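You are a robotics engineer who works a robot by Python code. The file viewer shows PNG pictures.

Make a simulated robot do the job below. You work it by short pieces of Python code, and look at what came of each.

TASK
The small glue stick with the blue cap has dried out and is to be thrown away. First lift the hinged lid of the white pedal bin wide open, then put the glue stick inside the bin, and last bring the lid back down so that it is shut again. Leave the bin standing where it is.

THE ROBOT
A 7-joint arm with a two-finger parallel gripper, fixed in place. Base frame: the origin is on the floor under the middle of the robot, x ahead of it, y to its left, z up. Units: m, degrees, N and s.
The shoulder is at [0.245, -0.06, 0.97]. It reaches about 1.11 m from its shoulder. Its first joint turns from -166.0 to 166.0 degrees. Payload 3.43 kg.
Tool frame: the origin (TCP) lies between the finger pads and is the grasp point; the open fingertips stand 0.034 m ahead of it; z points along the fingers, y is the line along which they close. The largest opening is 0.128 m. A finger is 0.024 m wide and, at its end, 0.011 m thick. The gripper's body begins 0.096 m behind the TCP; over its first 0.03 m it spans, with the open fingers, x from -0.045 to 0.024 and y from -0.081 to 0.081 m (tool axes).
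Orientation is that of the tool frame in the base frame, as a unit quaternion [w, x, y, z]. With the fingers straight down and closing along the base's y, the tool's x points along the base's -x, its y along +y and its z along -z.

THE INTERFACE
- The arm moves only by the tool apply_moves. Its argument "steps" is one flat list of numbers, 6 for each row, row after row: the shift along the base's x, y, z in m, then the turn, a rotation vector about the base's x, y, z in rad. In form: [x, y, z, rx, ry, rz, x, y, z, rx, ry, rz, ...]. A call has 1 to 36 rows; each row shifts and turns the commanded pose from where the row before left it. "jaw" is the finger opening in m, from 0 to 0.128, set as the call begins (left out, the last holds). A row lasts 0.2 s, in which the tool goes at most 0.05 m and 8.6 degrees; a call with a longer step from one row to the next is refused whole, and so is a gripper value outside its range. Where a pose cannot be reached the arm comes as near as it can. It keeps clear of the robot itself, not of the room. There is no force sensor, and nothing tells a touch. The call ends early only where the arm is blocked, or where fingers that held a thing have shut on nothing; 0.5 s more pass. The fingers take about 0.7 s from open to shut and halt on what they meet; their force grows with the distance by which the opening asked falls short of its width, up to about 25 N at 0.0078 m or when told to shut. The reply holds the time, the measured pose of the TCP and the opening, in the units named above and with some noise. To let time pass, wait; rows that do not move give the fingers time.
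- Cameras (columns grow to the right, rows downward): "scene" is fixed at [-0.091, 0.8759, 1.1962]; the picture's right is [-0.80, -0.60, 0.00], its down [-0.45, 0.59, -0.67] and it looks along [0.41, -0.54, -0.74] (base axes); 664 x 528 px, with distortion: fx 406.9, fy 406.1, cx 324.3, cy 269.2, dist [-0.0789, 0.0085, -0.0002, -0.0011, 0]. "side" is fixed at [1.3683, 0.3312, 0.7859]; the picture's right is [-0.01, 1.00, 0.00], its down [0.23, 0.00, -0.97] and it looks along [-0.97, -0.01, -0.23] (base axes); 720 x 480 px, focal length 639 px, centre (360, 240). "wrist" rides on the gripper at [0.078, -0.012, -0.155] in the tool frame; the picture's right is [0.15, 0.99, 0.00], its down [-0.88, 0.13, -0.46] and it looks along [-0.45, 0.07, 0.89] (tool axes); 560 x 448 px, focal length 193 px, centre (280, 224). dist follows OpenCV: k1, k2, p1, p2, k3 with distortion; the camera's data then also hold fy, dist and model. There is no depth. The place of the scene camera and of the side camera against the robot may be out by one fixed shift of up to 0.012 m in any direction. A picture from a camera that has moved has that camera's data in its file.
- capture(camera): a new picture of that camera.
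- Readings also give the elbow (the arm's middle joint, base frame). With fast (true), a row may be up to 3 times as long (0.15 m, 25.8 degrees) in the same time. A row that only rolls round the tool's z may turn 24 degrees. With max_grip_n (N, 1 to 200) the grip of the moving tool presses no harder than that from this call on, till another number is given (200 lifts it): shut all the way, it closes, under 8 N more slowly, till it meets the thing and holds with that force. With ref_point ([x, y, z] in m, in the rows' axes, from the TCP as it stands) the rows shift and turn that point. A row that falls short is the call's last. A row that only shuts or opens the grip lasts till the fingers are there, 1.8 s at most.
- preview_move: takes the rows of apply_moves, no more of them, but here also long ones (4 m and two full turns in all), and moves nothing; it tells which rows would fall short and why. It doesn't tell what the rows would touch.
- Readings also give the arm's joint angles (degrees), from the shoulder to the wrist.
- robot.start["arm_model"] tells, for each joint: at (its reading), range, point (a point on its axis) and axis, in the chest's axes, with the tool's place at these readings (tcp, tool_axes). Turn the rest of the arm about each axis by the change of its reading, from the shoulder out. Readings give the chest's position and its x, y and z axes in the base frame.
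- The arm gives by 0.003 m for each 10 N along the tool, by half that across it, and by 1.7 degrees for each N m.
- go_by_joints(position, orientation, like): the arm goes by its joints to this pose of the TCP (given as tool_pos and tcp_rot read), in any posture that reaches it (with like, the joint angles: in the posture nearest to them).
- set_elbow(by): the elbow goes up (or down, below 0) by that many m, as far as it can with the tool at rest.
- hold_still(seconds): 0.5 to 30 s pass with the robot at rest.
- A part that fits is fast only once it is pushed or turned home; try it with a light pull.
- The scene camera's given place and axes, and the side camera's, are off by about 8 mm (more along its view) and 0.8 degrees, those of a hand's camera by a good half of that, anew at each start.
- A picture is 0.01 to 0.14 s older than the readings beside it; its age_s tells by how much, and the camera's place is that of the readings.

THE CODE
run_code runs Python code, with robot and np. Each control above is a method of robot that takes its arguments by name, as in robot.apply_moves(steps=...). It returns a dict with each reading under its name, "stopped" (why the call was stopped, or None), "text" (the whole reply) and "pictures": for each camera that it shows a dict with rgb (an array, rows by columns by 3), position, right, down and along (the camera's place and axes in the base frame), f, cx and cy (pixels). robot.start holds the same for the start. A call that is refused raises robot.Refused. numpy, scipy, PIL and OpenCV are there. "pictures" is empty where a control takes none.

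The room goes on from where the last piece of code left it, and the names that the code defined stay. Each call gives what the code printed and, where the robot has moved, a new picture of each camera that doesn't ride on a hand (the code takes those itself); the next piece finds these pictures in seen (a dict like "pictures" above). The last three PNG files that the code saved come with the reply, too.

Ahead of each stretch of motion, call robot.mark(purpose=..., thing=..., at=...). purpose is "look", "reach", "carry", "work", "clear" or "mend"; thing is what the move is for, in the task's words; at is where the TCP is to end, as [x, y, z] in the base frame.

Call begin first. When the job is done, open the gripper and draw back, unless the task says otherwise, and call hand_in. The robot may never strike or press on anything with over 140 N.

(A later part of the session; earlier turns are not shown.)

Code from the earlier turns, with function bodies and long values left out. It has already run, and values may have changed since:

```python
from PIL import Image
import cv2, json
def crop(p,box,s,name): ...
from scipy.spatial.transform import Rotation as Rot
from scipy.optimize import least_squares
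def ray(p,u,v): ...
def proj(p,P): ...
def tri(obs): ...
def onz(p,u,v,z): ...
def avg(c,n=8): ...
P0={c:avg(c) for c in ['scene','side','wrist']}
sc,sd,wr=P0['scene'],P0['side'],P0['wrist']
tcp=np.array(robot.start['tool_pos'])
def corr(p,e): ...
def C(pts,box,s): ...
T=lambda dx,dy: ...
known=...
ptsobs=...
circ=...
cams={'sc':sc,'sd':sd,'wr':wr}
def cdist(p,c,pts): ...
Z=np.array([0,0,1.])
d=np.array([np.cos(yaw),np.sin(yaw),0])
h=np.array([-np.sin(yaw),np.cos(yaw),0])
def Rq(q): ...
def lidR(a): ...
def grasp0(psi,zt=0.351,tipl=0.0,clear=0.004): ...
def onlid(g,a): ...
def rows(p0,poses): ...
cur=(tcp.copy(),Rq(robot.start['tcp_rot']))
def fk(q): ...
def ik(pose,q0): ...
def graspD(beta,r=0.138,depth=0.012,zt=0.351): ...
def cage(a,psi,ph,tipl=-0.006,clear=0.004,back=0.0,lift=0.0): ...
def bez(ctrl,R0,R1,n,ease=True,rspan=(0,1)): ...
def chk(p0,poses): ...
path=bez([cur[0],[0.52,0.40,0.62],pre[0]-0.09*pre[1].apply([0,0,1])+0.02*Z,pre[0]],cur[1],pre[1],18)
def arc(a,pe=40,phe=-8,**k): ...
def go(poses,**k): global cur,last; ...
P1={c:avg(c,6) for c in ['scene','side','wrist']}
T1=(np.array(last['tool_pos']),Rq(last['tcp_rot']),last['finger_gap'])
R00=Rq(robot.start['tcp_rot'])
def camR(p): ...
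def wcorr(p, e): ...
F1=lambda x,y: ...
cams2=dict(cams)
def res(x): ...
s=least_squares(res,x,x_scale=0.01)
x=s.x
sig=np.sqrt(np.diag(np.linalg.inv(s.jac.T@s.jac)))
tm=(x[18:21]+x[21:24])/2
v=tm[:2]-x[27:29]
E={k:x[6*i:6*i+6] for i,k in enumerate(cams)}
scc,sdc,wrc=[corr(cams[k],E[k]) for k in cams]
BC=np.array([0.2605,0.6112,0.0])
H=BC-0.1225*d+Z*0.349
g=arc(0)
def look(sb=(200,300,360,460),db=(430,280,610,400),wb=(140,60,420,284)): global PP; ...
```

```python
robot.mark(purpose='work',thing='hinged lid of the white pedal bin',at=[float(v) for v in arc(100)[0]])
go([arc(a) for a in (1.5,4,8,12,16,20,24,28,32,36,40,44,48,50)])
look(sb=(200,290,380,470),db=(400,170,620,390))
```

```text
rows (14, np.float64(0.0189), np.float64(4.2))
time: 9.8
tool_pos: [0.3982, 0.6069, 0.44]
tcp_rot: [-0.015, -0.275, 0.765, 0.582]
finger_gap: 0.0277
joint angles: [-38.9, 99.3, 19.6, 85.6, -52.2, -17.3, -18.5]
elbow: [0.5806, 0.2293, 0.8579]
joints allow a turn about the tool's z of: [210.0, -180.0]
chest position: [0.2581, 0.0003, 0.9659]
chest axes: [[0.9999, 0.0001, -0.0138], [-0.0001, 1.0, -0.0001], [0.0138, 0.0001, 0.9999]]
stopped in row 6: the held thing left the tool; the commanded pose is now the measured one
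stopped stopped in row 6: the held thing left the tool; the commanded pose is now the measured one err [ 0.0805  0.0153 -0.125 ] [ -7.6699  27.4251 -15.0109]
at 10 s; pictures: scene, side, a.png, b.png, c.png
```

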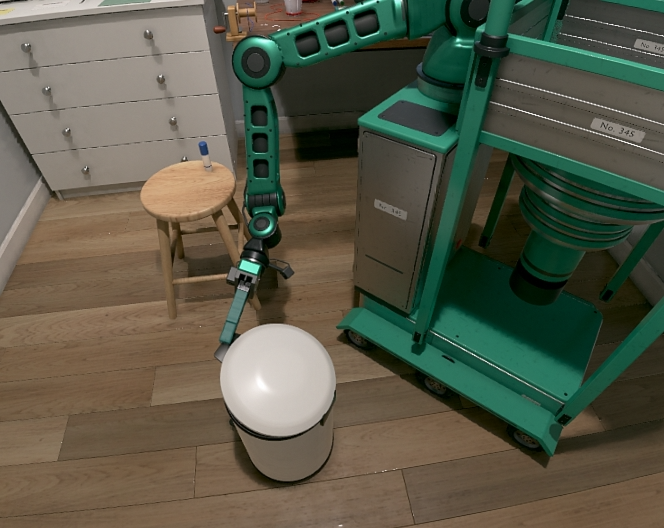

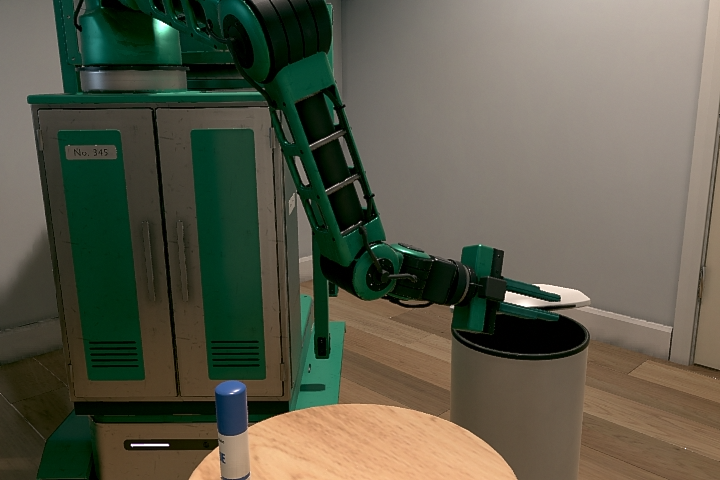

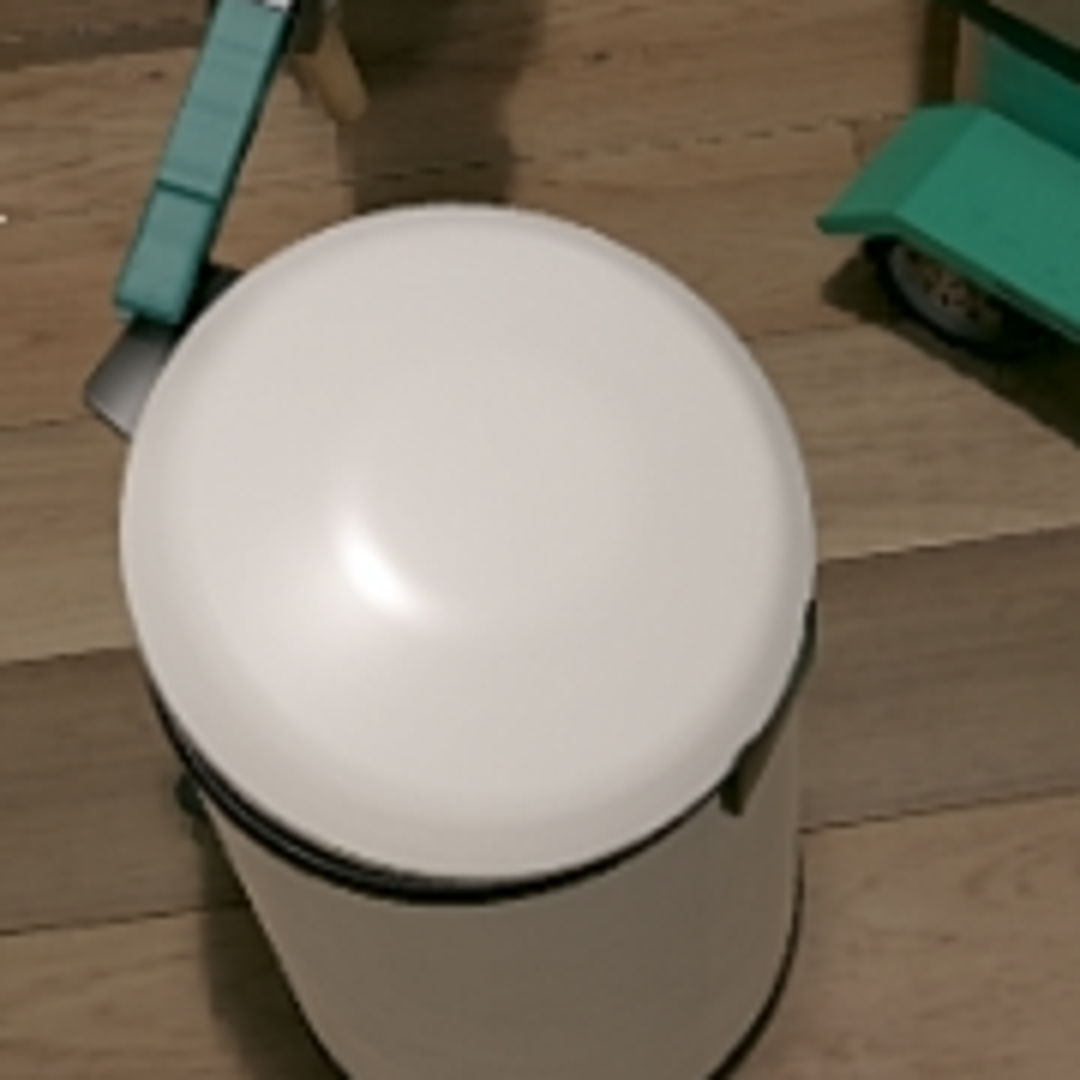

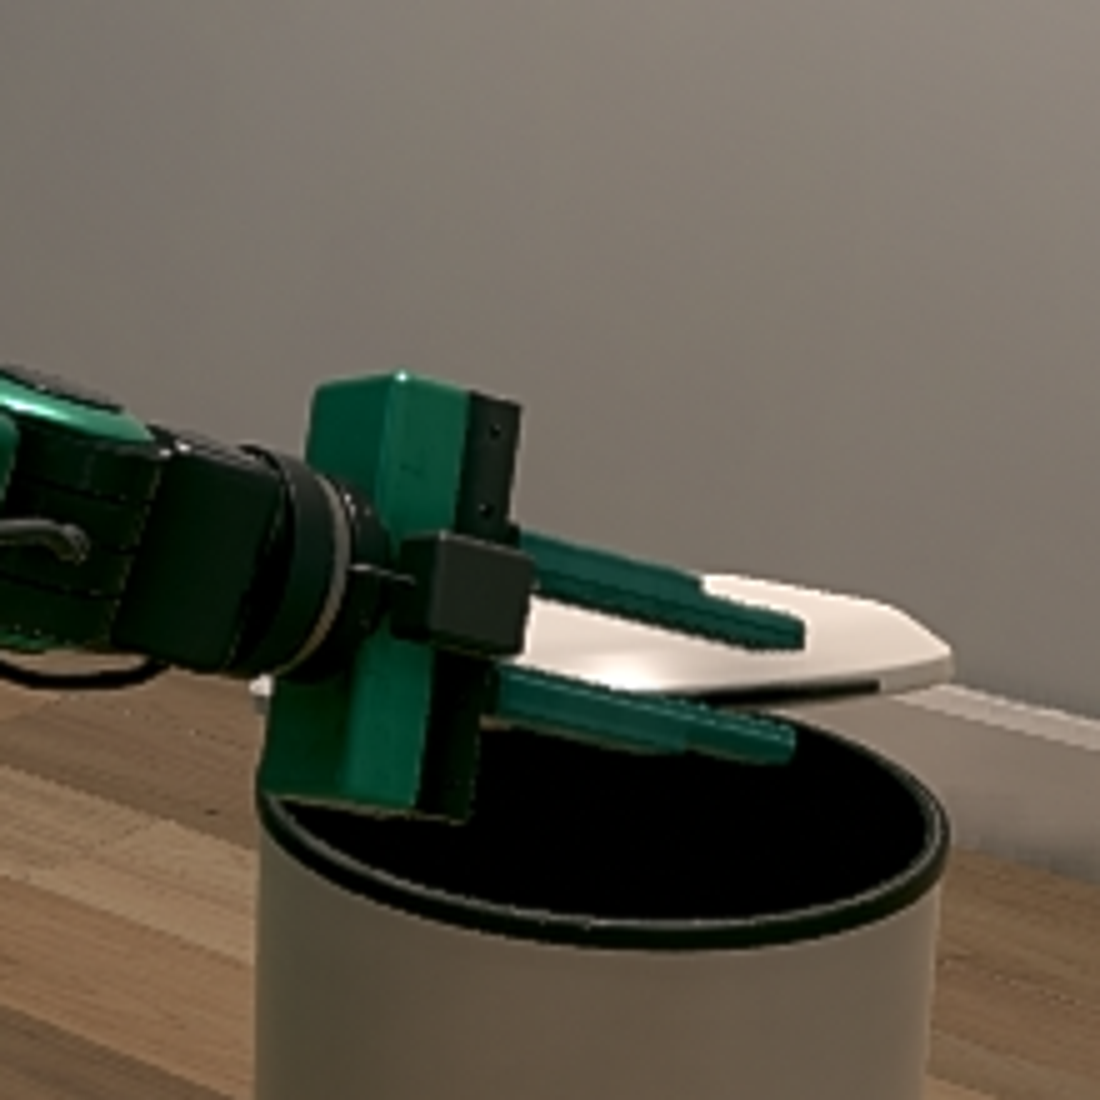

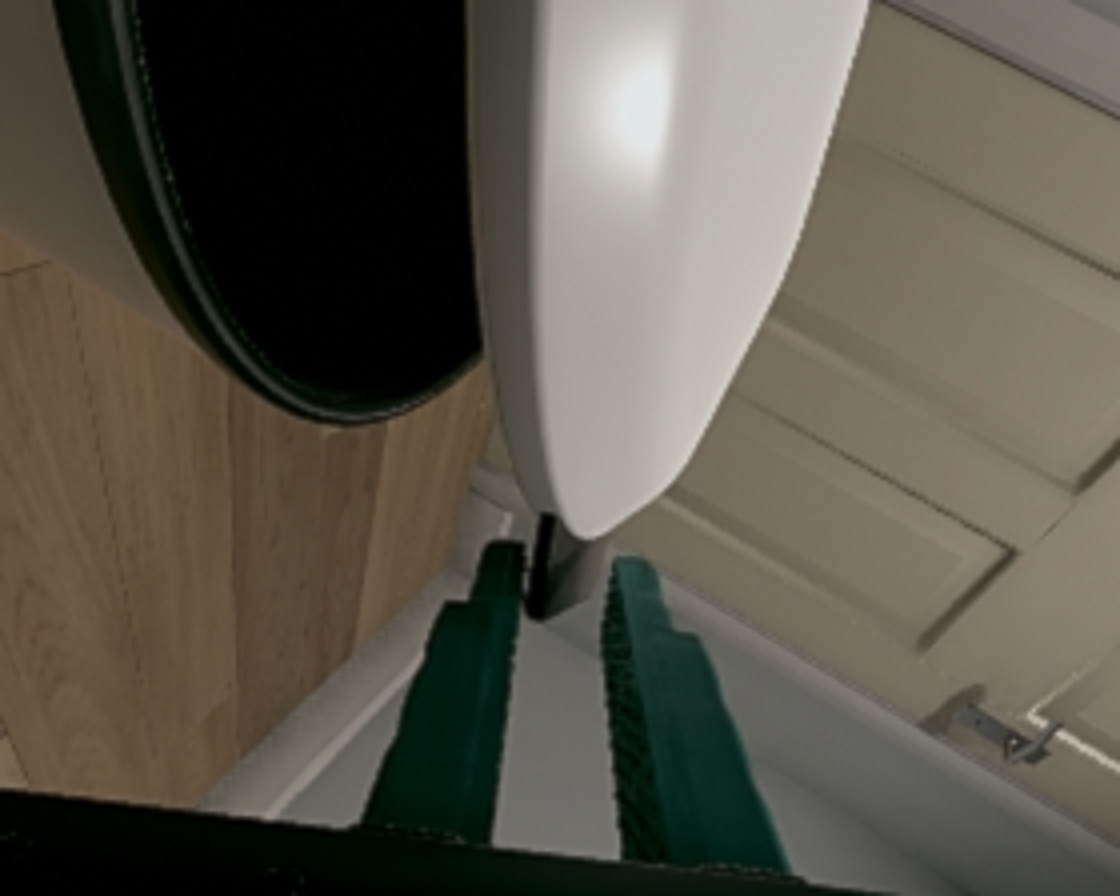

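```python
r=robot.capture(camera='wrist');print(r['text'])
look(sb=(200,290,380,500),db=(480,260,620,370),wb=(240,170,330,240))
df=np.abs(PP['scene']['rgb'].astype(int)-P0['scene']['rgb'].astype(int))[400:500,210:350]
Image.fromarray(np.clip(df*5,0,255).astype(np.uint8)).resize((840,600)).save('a.png')
for a in (16,17,18,19,20): print(a,arc(a)[0]-np.array(r['tool_pos']))
```

```text
taken
Traceback (most recent call last):
  File "code12", line 6, in <module>
    for a in (16,17,18,19,20): print(a,arc(a)[0]-np.array(r['tool_pos']))
                                                          ~^^^^^^^^^^^^
KeyError: 'tool_pos'
at 10 s; pictures: b.png, c.png, a.png
```

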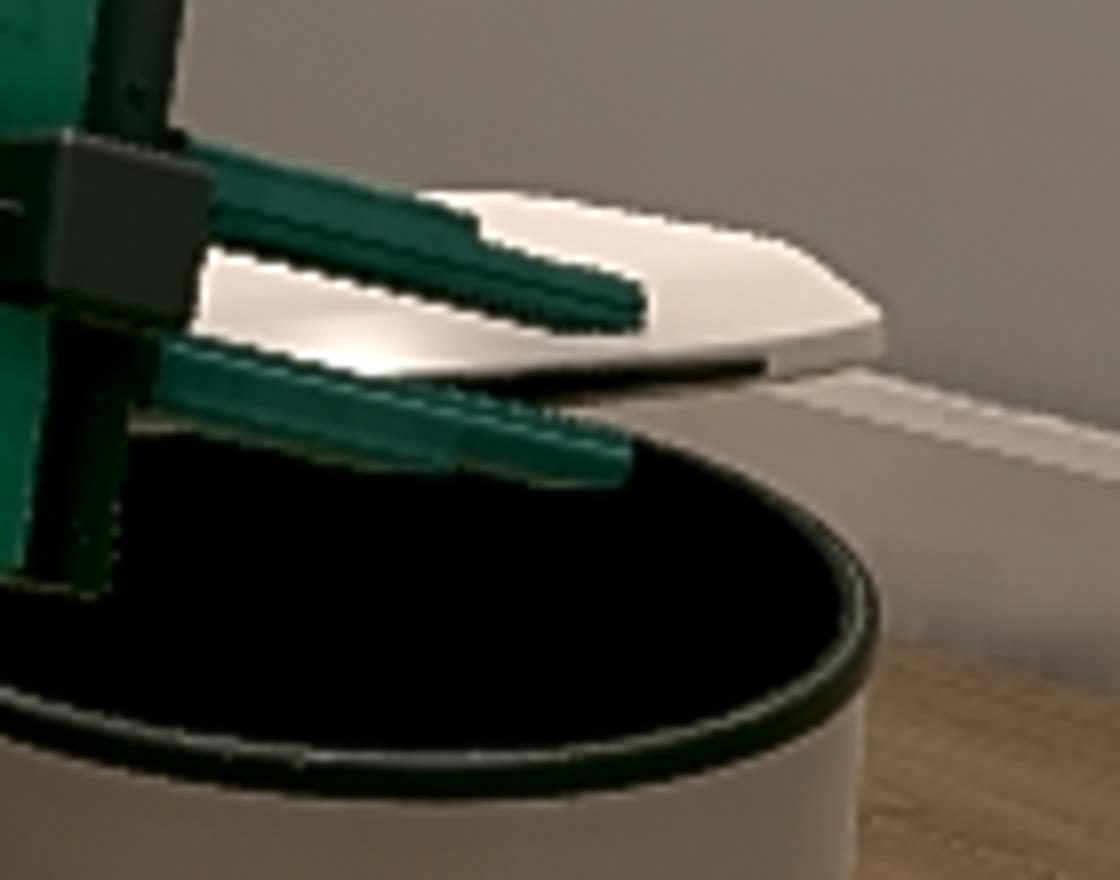

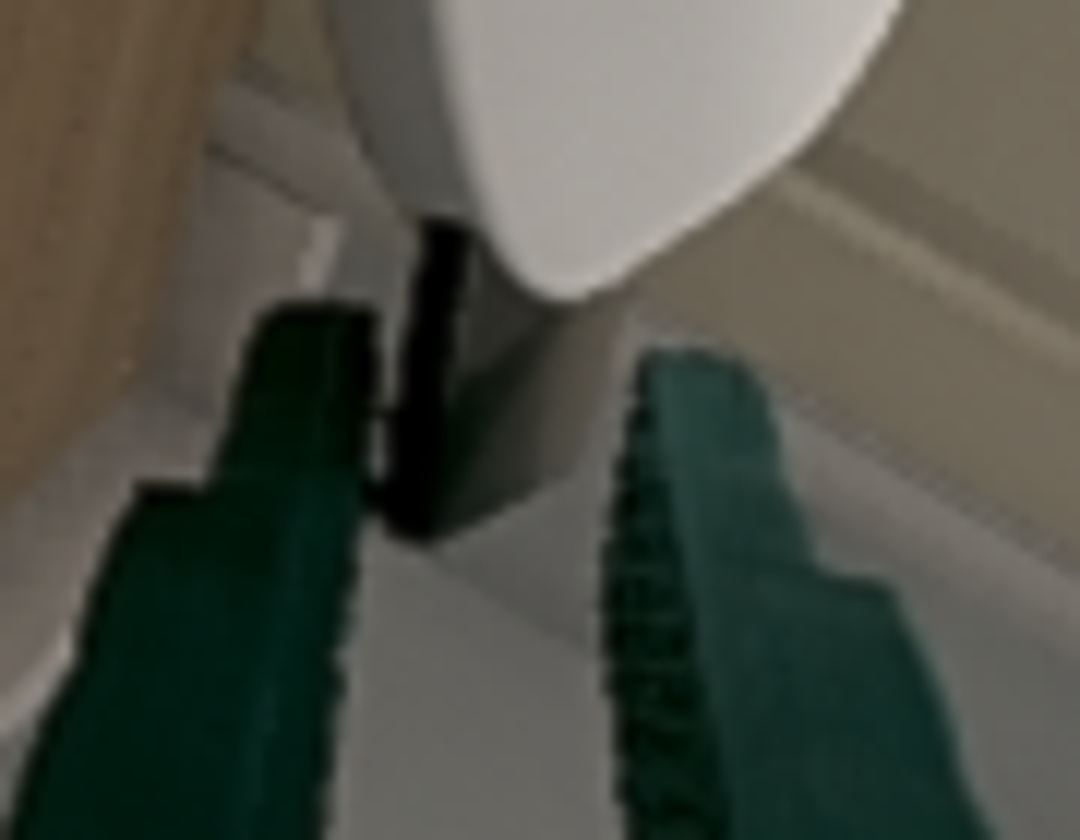

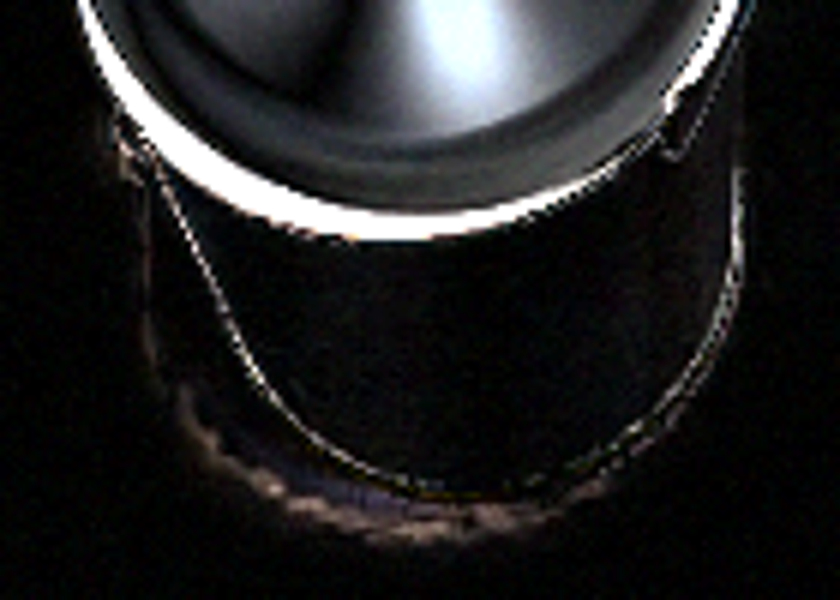

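```python
def shift(a,b,box):
    A=cv2.cvtColor(a['rgb'],cv2.COLOR_RGB2GRAY).astype(np.float32);B=cv2.cvtColor(b['rgb'],cv2.COLOR_RGB2GRAY).astype(np.float32)
    A=cv2.GaussianBlur(A,(0,0),0.8);B=cv2.GaussianBlur(B,(0,0),0.8)
    from scipy.ndimage import map_coordinates
    yy,xx=np.mgrid[box[1]:box[3],box[0]:box[2]]
    f=lambda s:(map_coordinates(B.astype(float),[yy+s[1],xx+s[0]],order=3)*s[2]-A[yy,xx]).ravel()
    return least_squares(f,[0.01,0.01,1.],diff_step=1e-3,loss='soft_l1',f_scale=3).x[:2].round(2)
def binshift():
    print('side rim right',shift(P0['side'],PP['side'],(560,353,595,375)),'side rim left',shift(P0['side'],PP['side'],(445,352,500,375)))
    print('scene base',shift(P0['scene'],PP['scene'],(285,445,340,484)),'pedal',shift(P0['scene'],PP['scene'],(225,418,236,430)))
binshift()
im=np.concatenate([P0['side']['rgb'][320:390,440:600],PP['side']['rgb'][320:390,440:600]],0)
Image.fromarray(im).resize((1120,980),Image.BICUBIC).save('a.png')
im=np.concatenate([P0['scene']['rgb'][400:495,215:345],PP['scene']['rgb'][400:495,215:345]],0)
Image.fromarray(im).resize((780,1140),Image.BICUBIC).save('b.png')
for a in (16,17,18,19,20): print(a,arc(a)[0]-np.array(last['tool_pos']),np.degrees((arc(a)[1]*Rq(last['tcp_rot']).inv()).as_rotvec()))
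def pose_from_wrist(p):
    R=Rot.from_matrix(camR(p)@camR(wr).T)*R00
    off=R00.inv().apply(wr['position']-tcp);return p['position']-R.apply(off),R
print(pose_from_wrist(PP['wrist'])[0],last['tool_pos'])
print(last['pictures'].keys())
if 'side' in last['pictures']:
    print(shift(P0['side'],last['pictures']['side'],(560,353,595,375)));crop(last['pictures']['side'],(400,220,620,480),4,'c.png')
```

```text
side rim right [ 0.5  -0.02] side rim left [0.47 0.17]
scene base [-0.34  0.05] pedal [0.24 1.58]
16 [ 0.0026 -0.0014 -0.0074] [-0.8122  1.5573 -0.8122]
17 [ 0.0013 -0.0016 -0.0029] [-0.421   0.6978 -0.3832]
18 [-0.     -0.0018  0.0015] [-0.038  -0.1615  0.049 ]
19 [-0.0015 -0.002   0.0059] [ 0.3367 -1.0207  0.4843]
20 [-0.003  -0.0022  0.0103] [ 0.7031 -1.8796  0.9226]
[0.3976 0.6067 0.439 ] [0.3982, 0.6069, 0.44]
dict_keys([])
at 10 s; pictures: a.png, b.png
```

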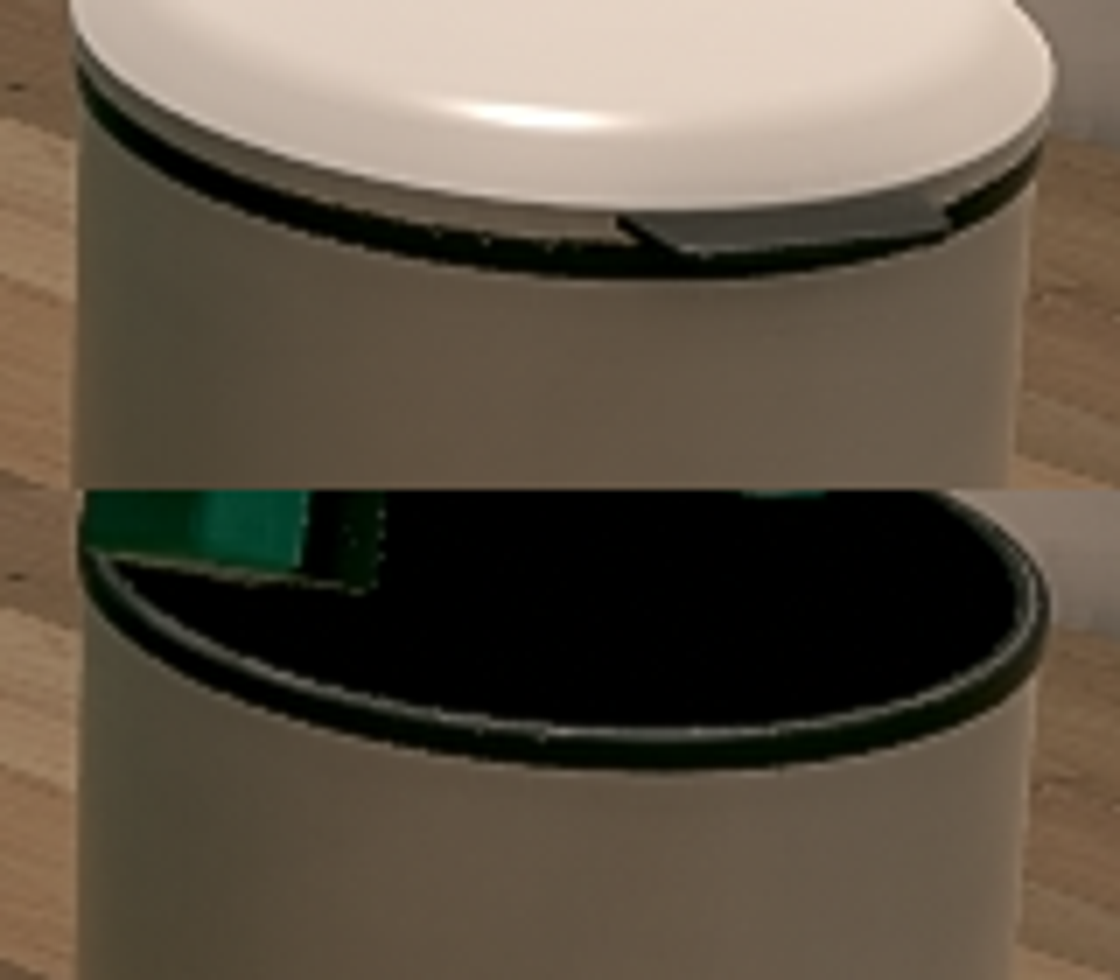

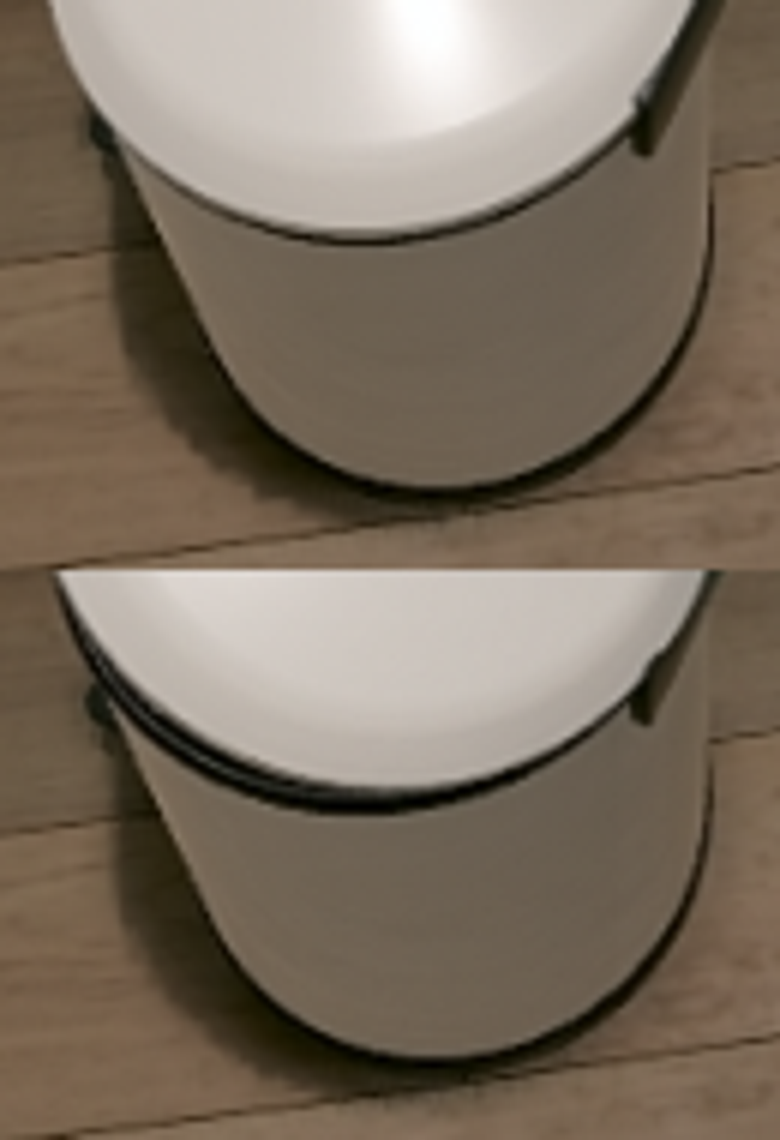

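```python
def go(poses,**k):
    global cur,last
    print('rows',chk(cur,poses))
    last=robot.apply_moves(steps=rows(cur,poses),**k)
    cur=poses[-1] if last['stopped'] is None else (np.array(last['tool_pos']),Rq(last['tcp_rot']))
    print({k:last[k] for k in ('time','tool_pos','finger_gap','joint angles')});print('stopped',last['stopped'],'err',np.array(last['tool_pos'])-poses[-1][0],np.degrees((Rq(last['tcp_rot'])*poses[-1][1].inv()).as_rotvec()))
    return last['stopped'] is None
cur=(np.array([0.3979,0.6066,0.4395]),Rq(last['tcp_rot']))
robot.mark(purpose='work',thing='hinged lid of the white pedal bin',at=[float(v) for v in arc(100)[0]])
go([arc(a) for a in [18.5,20]+list(np.arange(22.5,59,2.5))+[59,60]],jaw=0.016,max_grip_n=200)
look(sb=(200,290,400,490),db=(400,150,620,390),wb=(200,120,370,260));binshift()
```

```text
rows (19, np.float64(0.0119), np.float64(2.6))
{'time': 14.6, 'tool_pos': [0.2801, 0.5862, 0.5955], 'finger_gap': 0.0159, 'joint angles': [-51.4, 74.2, 17.1, 114.4, -46.9, -32.4, -50.0]}
stopped None err [0.0003 0.0012 0.0028] [ 0.0085 -0.1542 -0.1857]
side rim right [0.48 0.01] side rim left [0.34 0.18]
scene base [ 0.72 -0.31] pedal [1.8  4.83]
at 15 s; pictures: scene, side, a.png, b.png, c.png
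```

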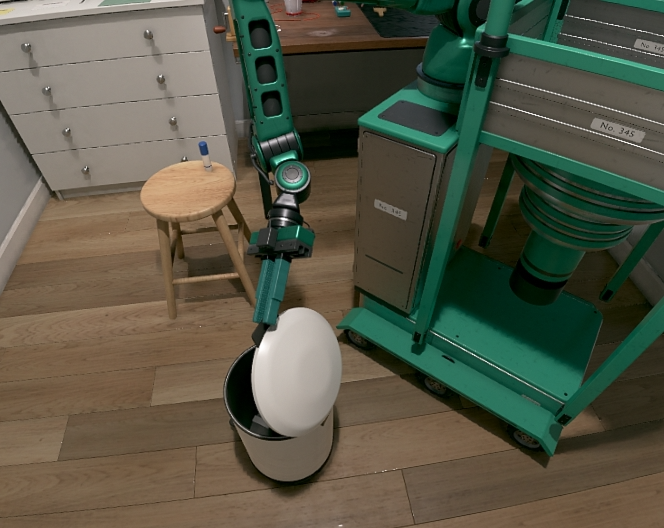

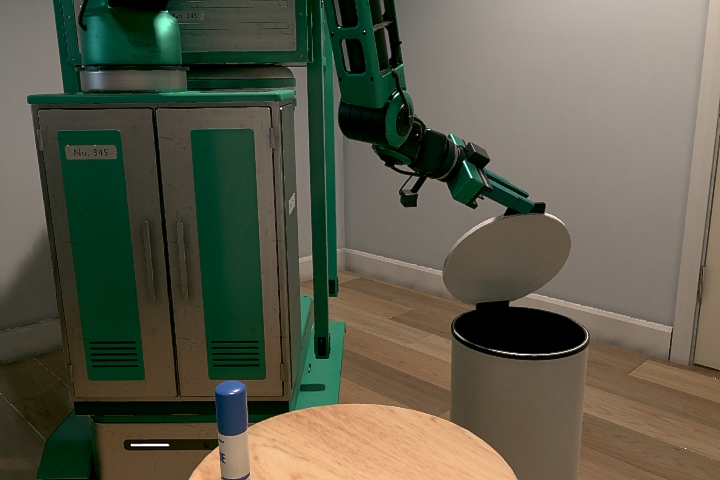

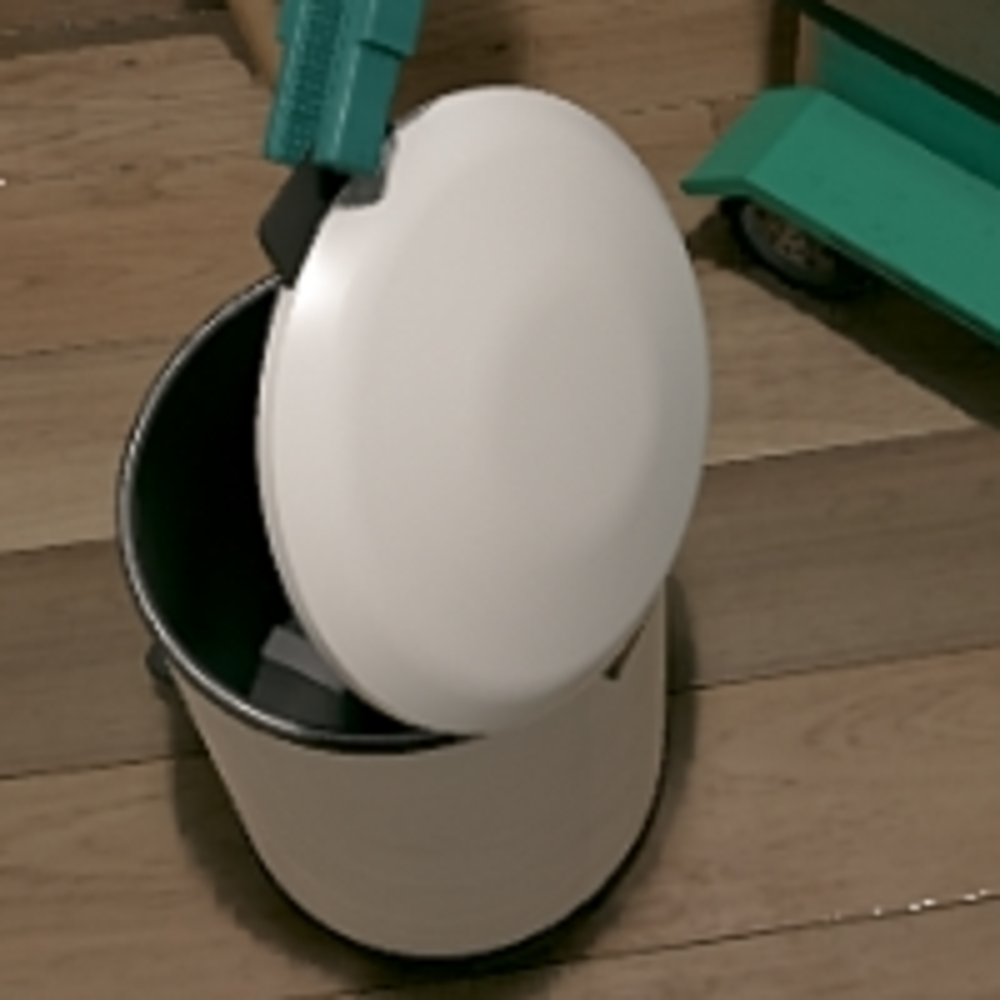

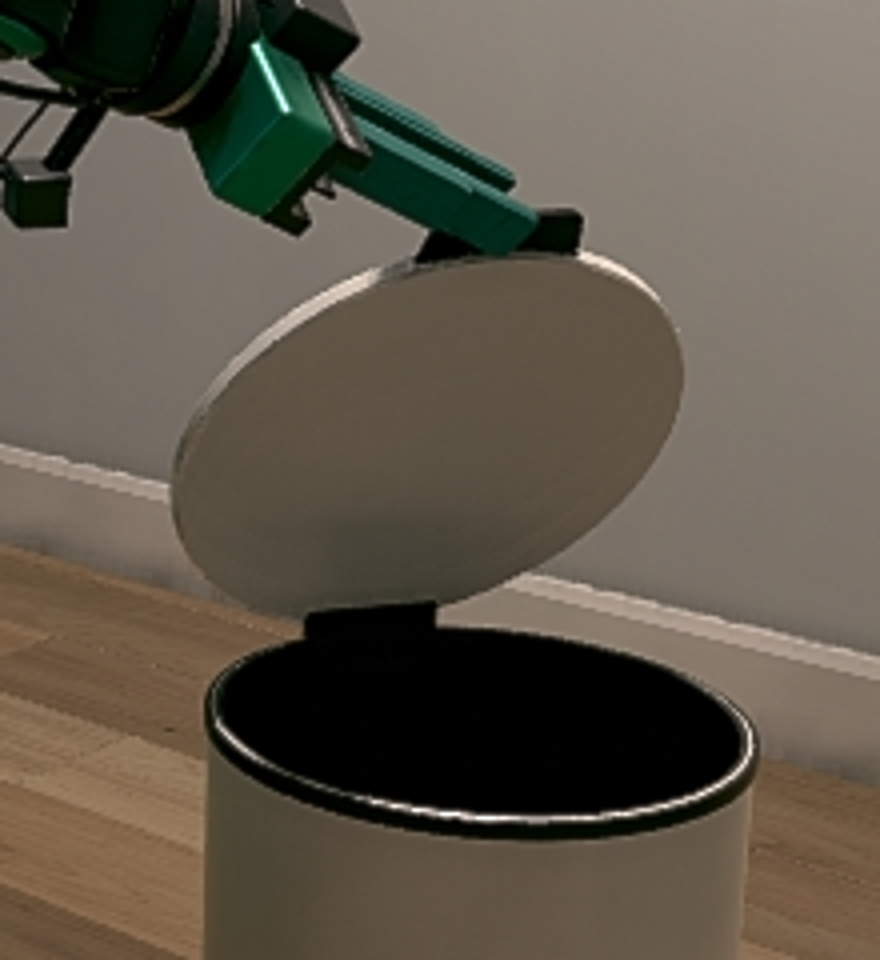

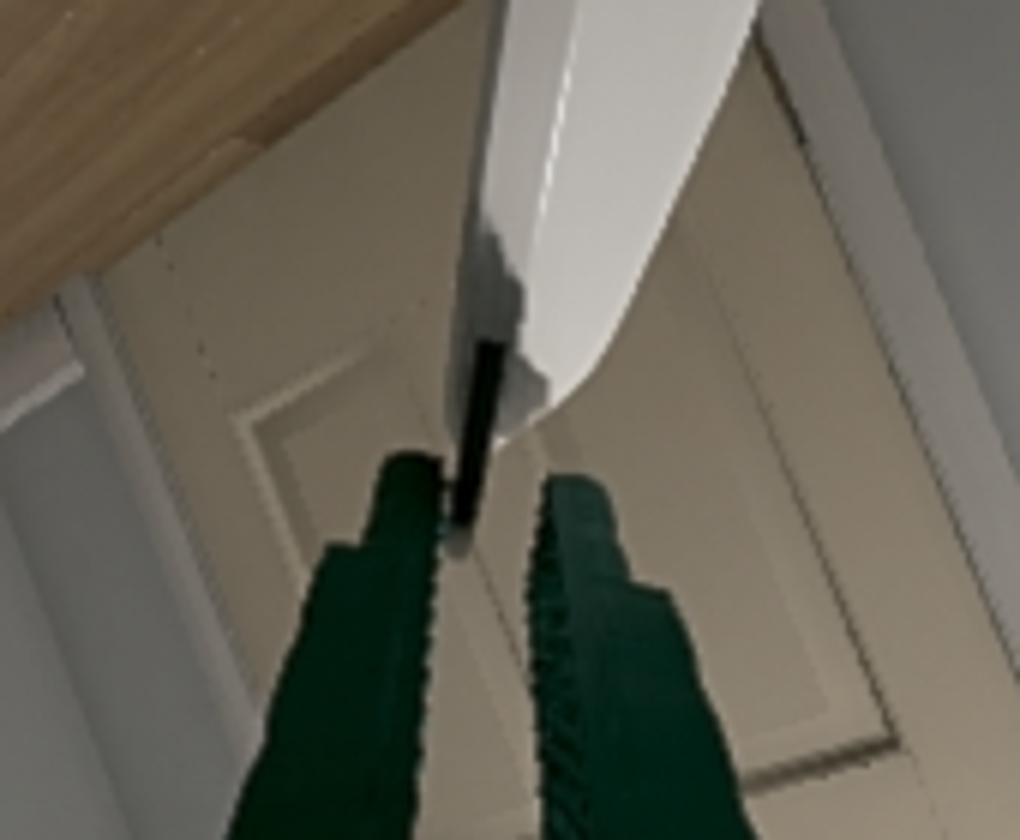

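```python
def tabmeas(oA,oB):
    out=[]
    for o in (oA,oB):
        if len(o)<2: continue
        X,e=tri(o);v=X-H;out.append(X)
        print(X,e,'radius',round(np.hypot(v@d,v[2]),4),'lateral',round(v@h,4),'angle',round(np.degrees(np.arctan2(v[2],v@d))-0.8,1))
    return out
w=wcorr(PP['wrist'],E['wr'])
tabmeas([(sdc,*C((429,227),(400,150),4)),(w,*C((457,557),(200,120),6))],[(sdc,*C((585,208),(400,150),4)),(scc,*C((256,232),(200,290),5))])
print('closed radius',0.1435+0.1225)
print(pose_from_wrist(PP['wrist'])[0]-cur[0])
crop(PP['side'],(480,180,570,240),12,'b.png')
print(robot.preview_move(steps=rows(cur,[arc(a) for a in range(65,116,5)]))['text'])
```

```text
[0.2869 0.5741 0.5819] [0.0045, 0.0045] radius 0.2719 lateral -0.0419 angle 58.1
[0.2646 0.6473 0.581 ] [0.0006, 0.0006] radius 0.268 lateral 0.0344 angle 59.2
closed radius 0.266
[0.001  0.0025 0.001 ]
every row is in reach
at 15 s; pictures: scene, side, b.png
```

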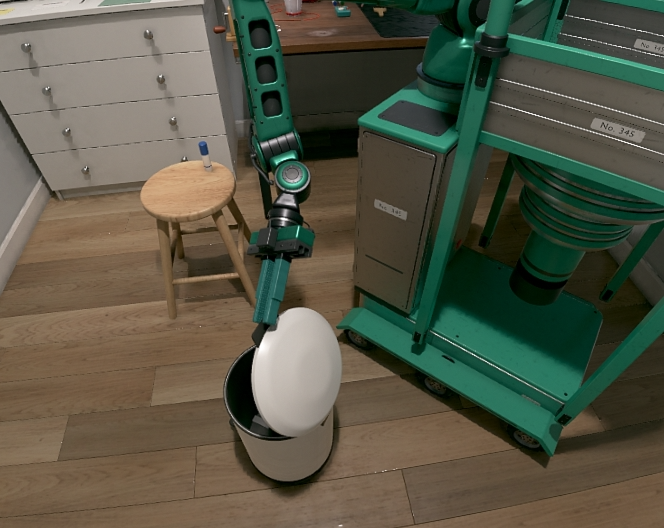

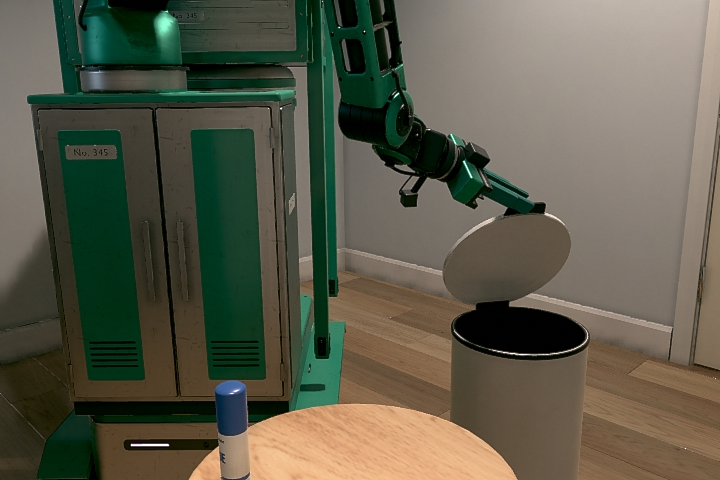

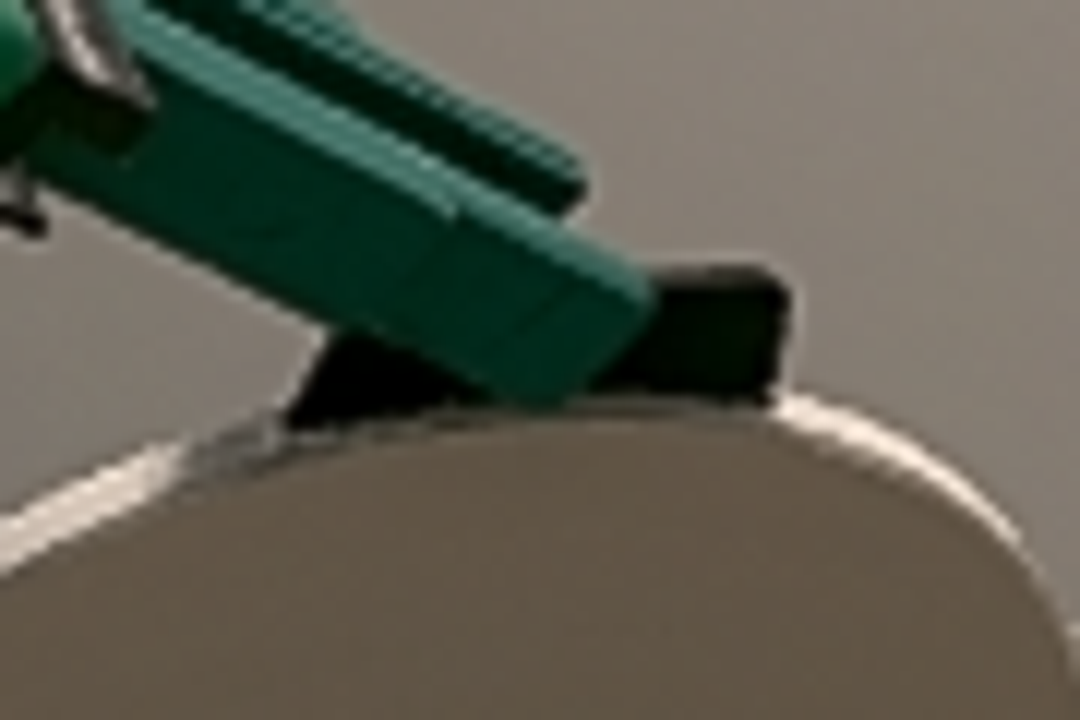

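```python
def arc2(a,**k): return arc(a,clear=0.004+0.002*np.clip((a-60)/30,0,1),**k)
go([arc2(a) for a in [61]+list(np.arange(63,88.1,2.5))+[90,91]])
look(sb=(210,280,420,490),db=(400,140,620,390),wb=(200,120,370,260));binshift()
```

```text
rows (14, np.float64(0.0121), np.float64(2.4))
{'time': 18.5, 'tool_pos': [0.1387, 0.562, 0.6332], 'finger_gap': 0.0158, 'joint angles': [-75.9, 57.9, 19.9, 124.5, -9.8, -45.1, -31.0]}
stopped None err [-0.0015  0.0018 -0.0005] [-0.0502  0.2611 -0.1157]
side rim right [0.47 0.01] side rim left [0.29 0.17]
scene base [-0.87  0.29] pedal [0.61 2.06]
at 19 s; pictures: scene, side, a.png, b.png, c.png
```

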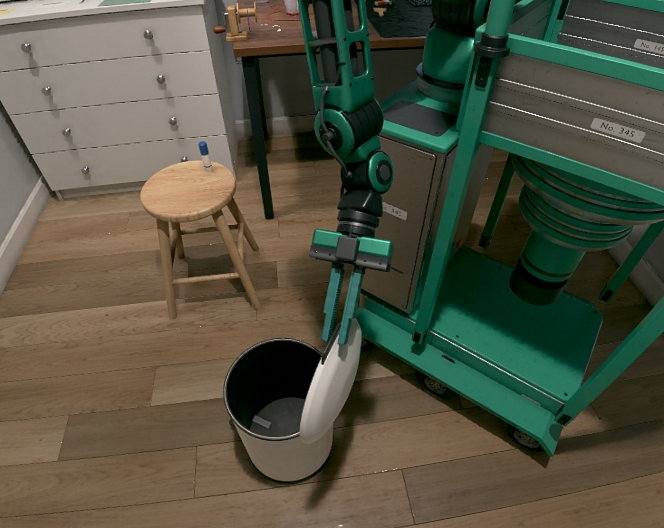

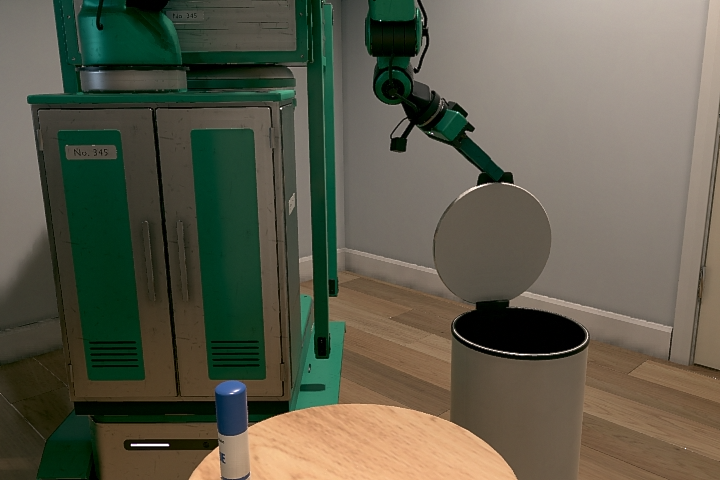

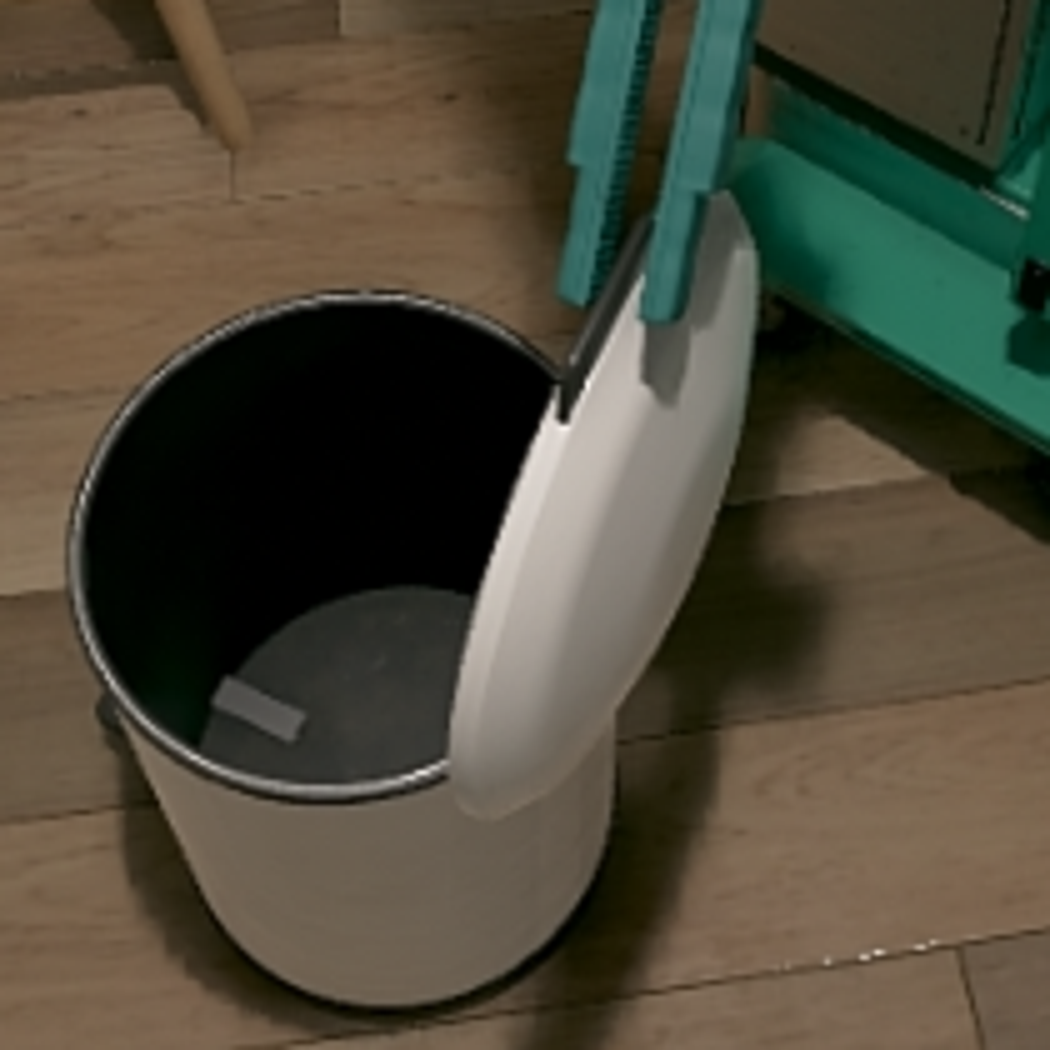

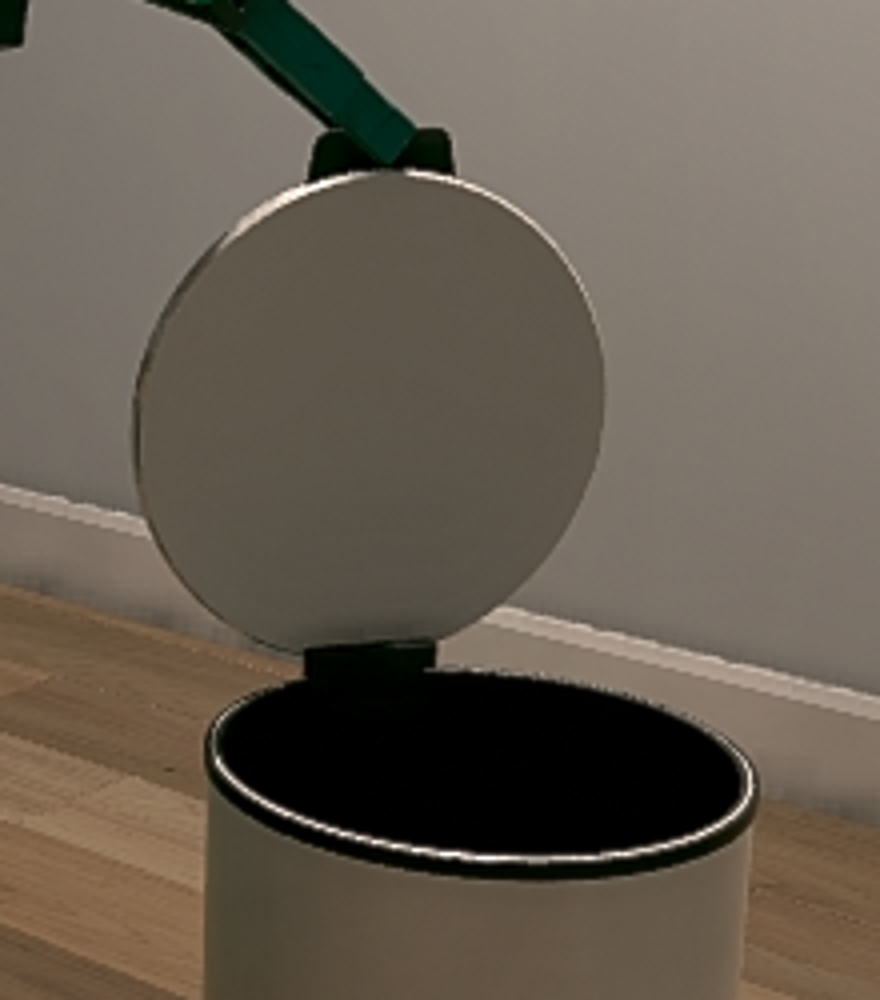

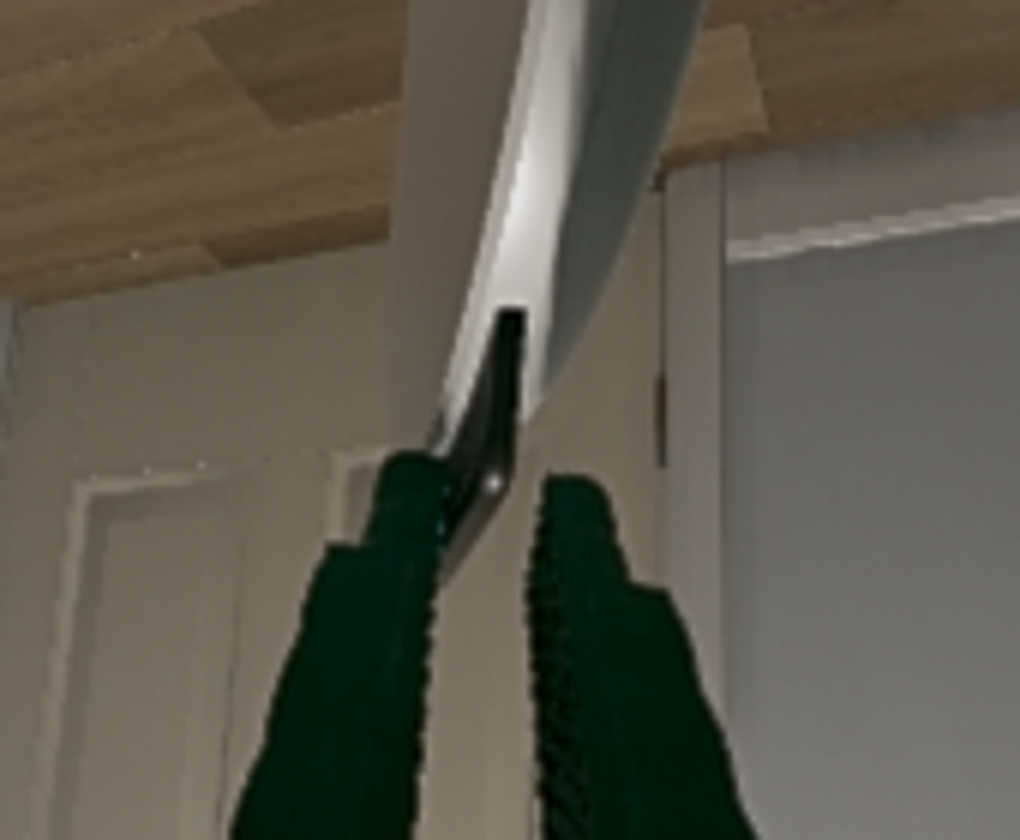

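```python
P90=PP
go([arc2(a) for a in (92,93.5,95,96)])
look(sb=(210,280,420,490),db=(400,140,620,390),wb=(200,120,370,260));binshift()
print('scene rim',shift(P90['scene'],PP['scene'],(220,335,290,440)))
```

```text
rows (4, np.float64(0.0075), np.float64(1.5))
{'time': 19.8, 'tool_pos': [0.1179, 0.5568, 0.6335], 'finger_gap': 0.0168, 'joint angles': [-82.5, 57.1, 20.7, 125.0, 2.9, -48.7, -21.4]}
stopped None err [0.0019 0.0019 0.0014] [ 0.435  -0.0732 -0.0338]
side rim right [0.47 0.01] side rim left [0.35 0.16]
scene base [-1.16  0.39] pedal [0.62 2.08]
scene rim [0.01 0.01]
at 20 s; pictures: scene, side, a.png, b.png, c.png
```

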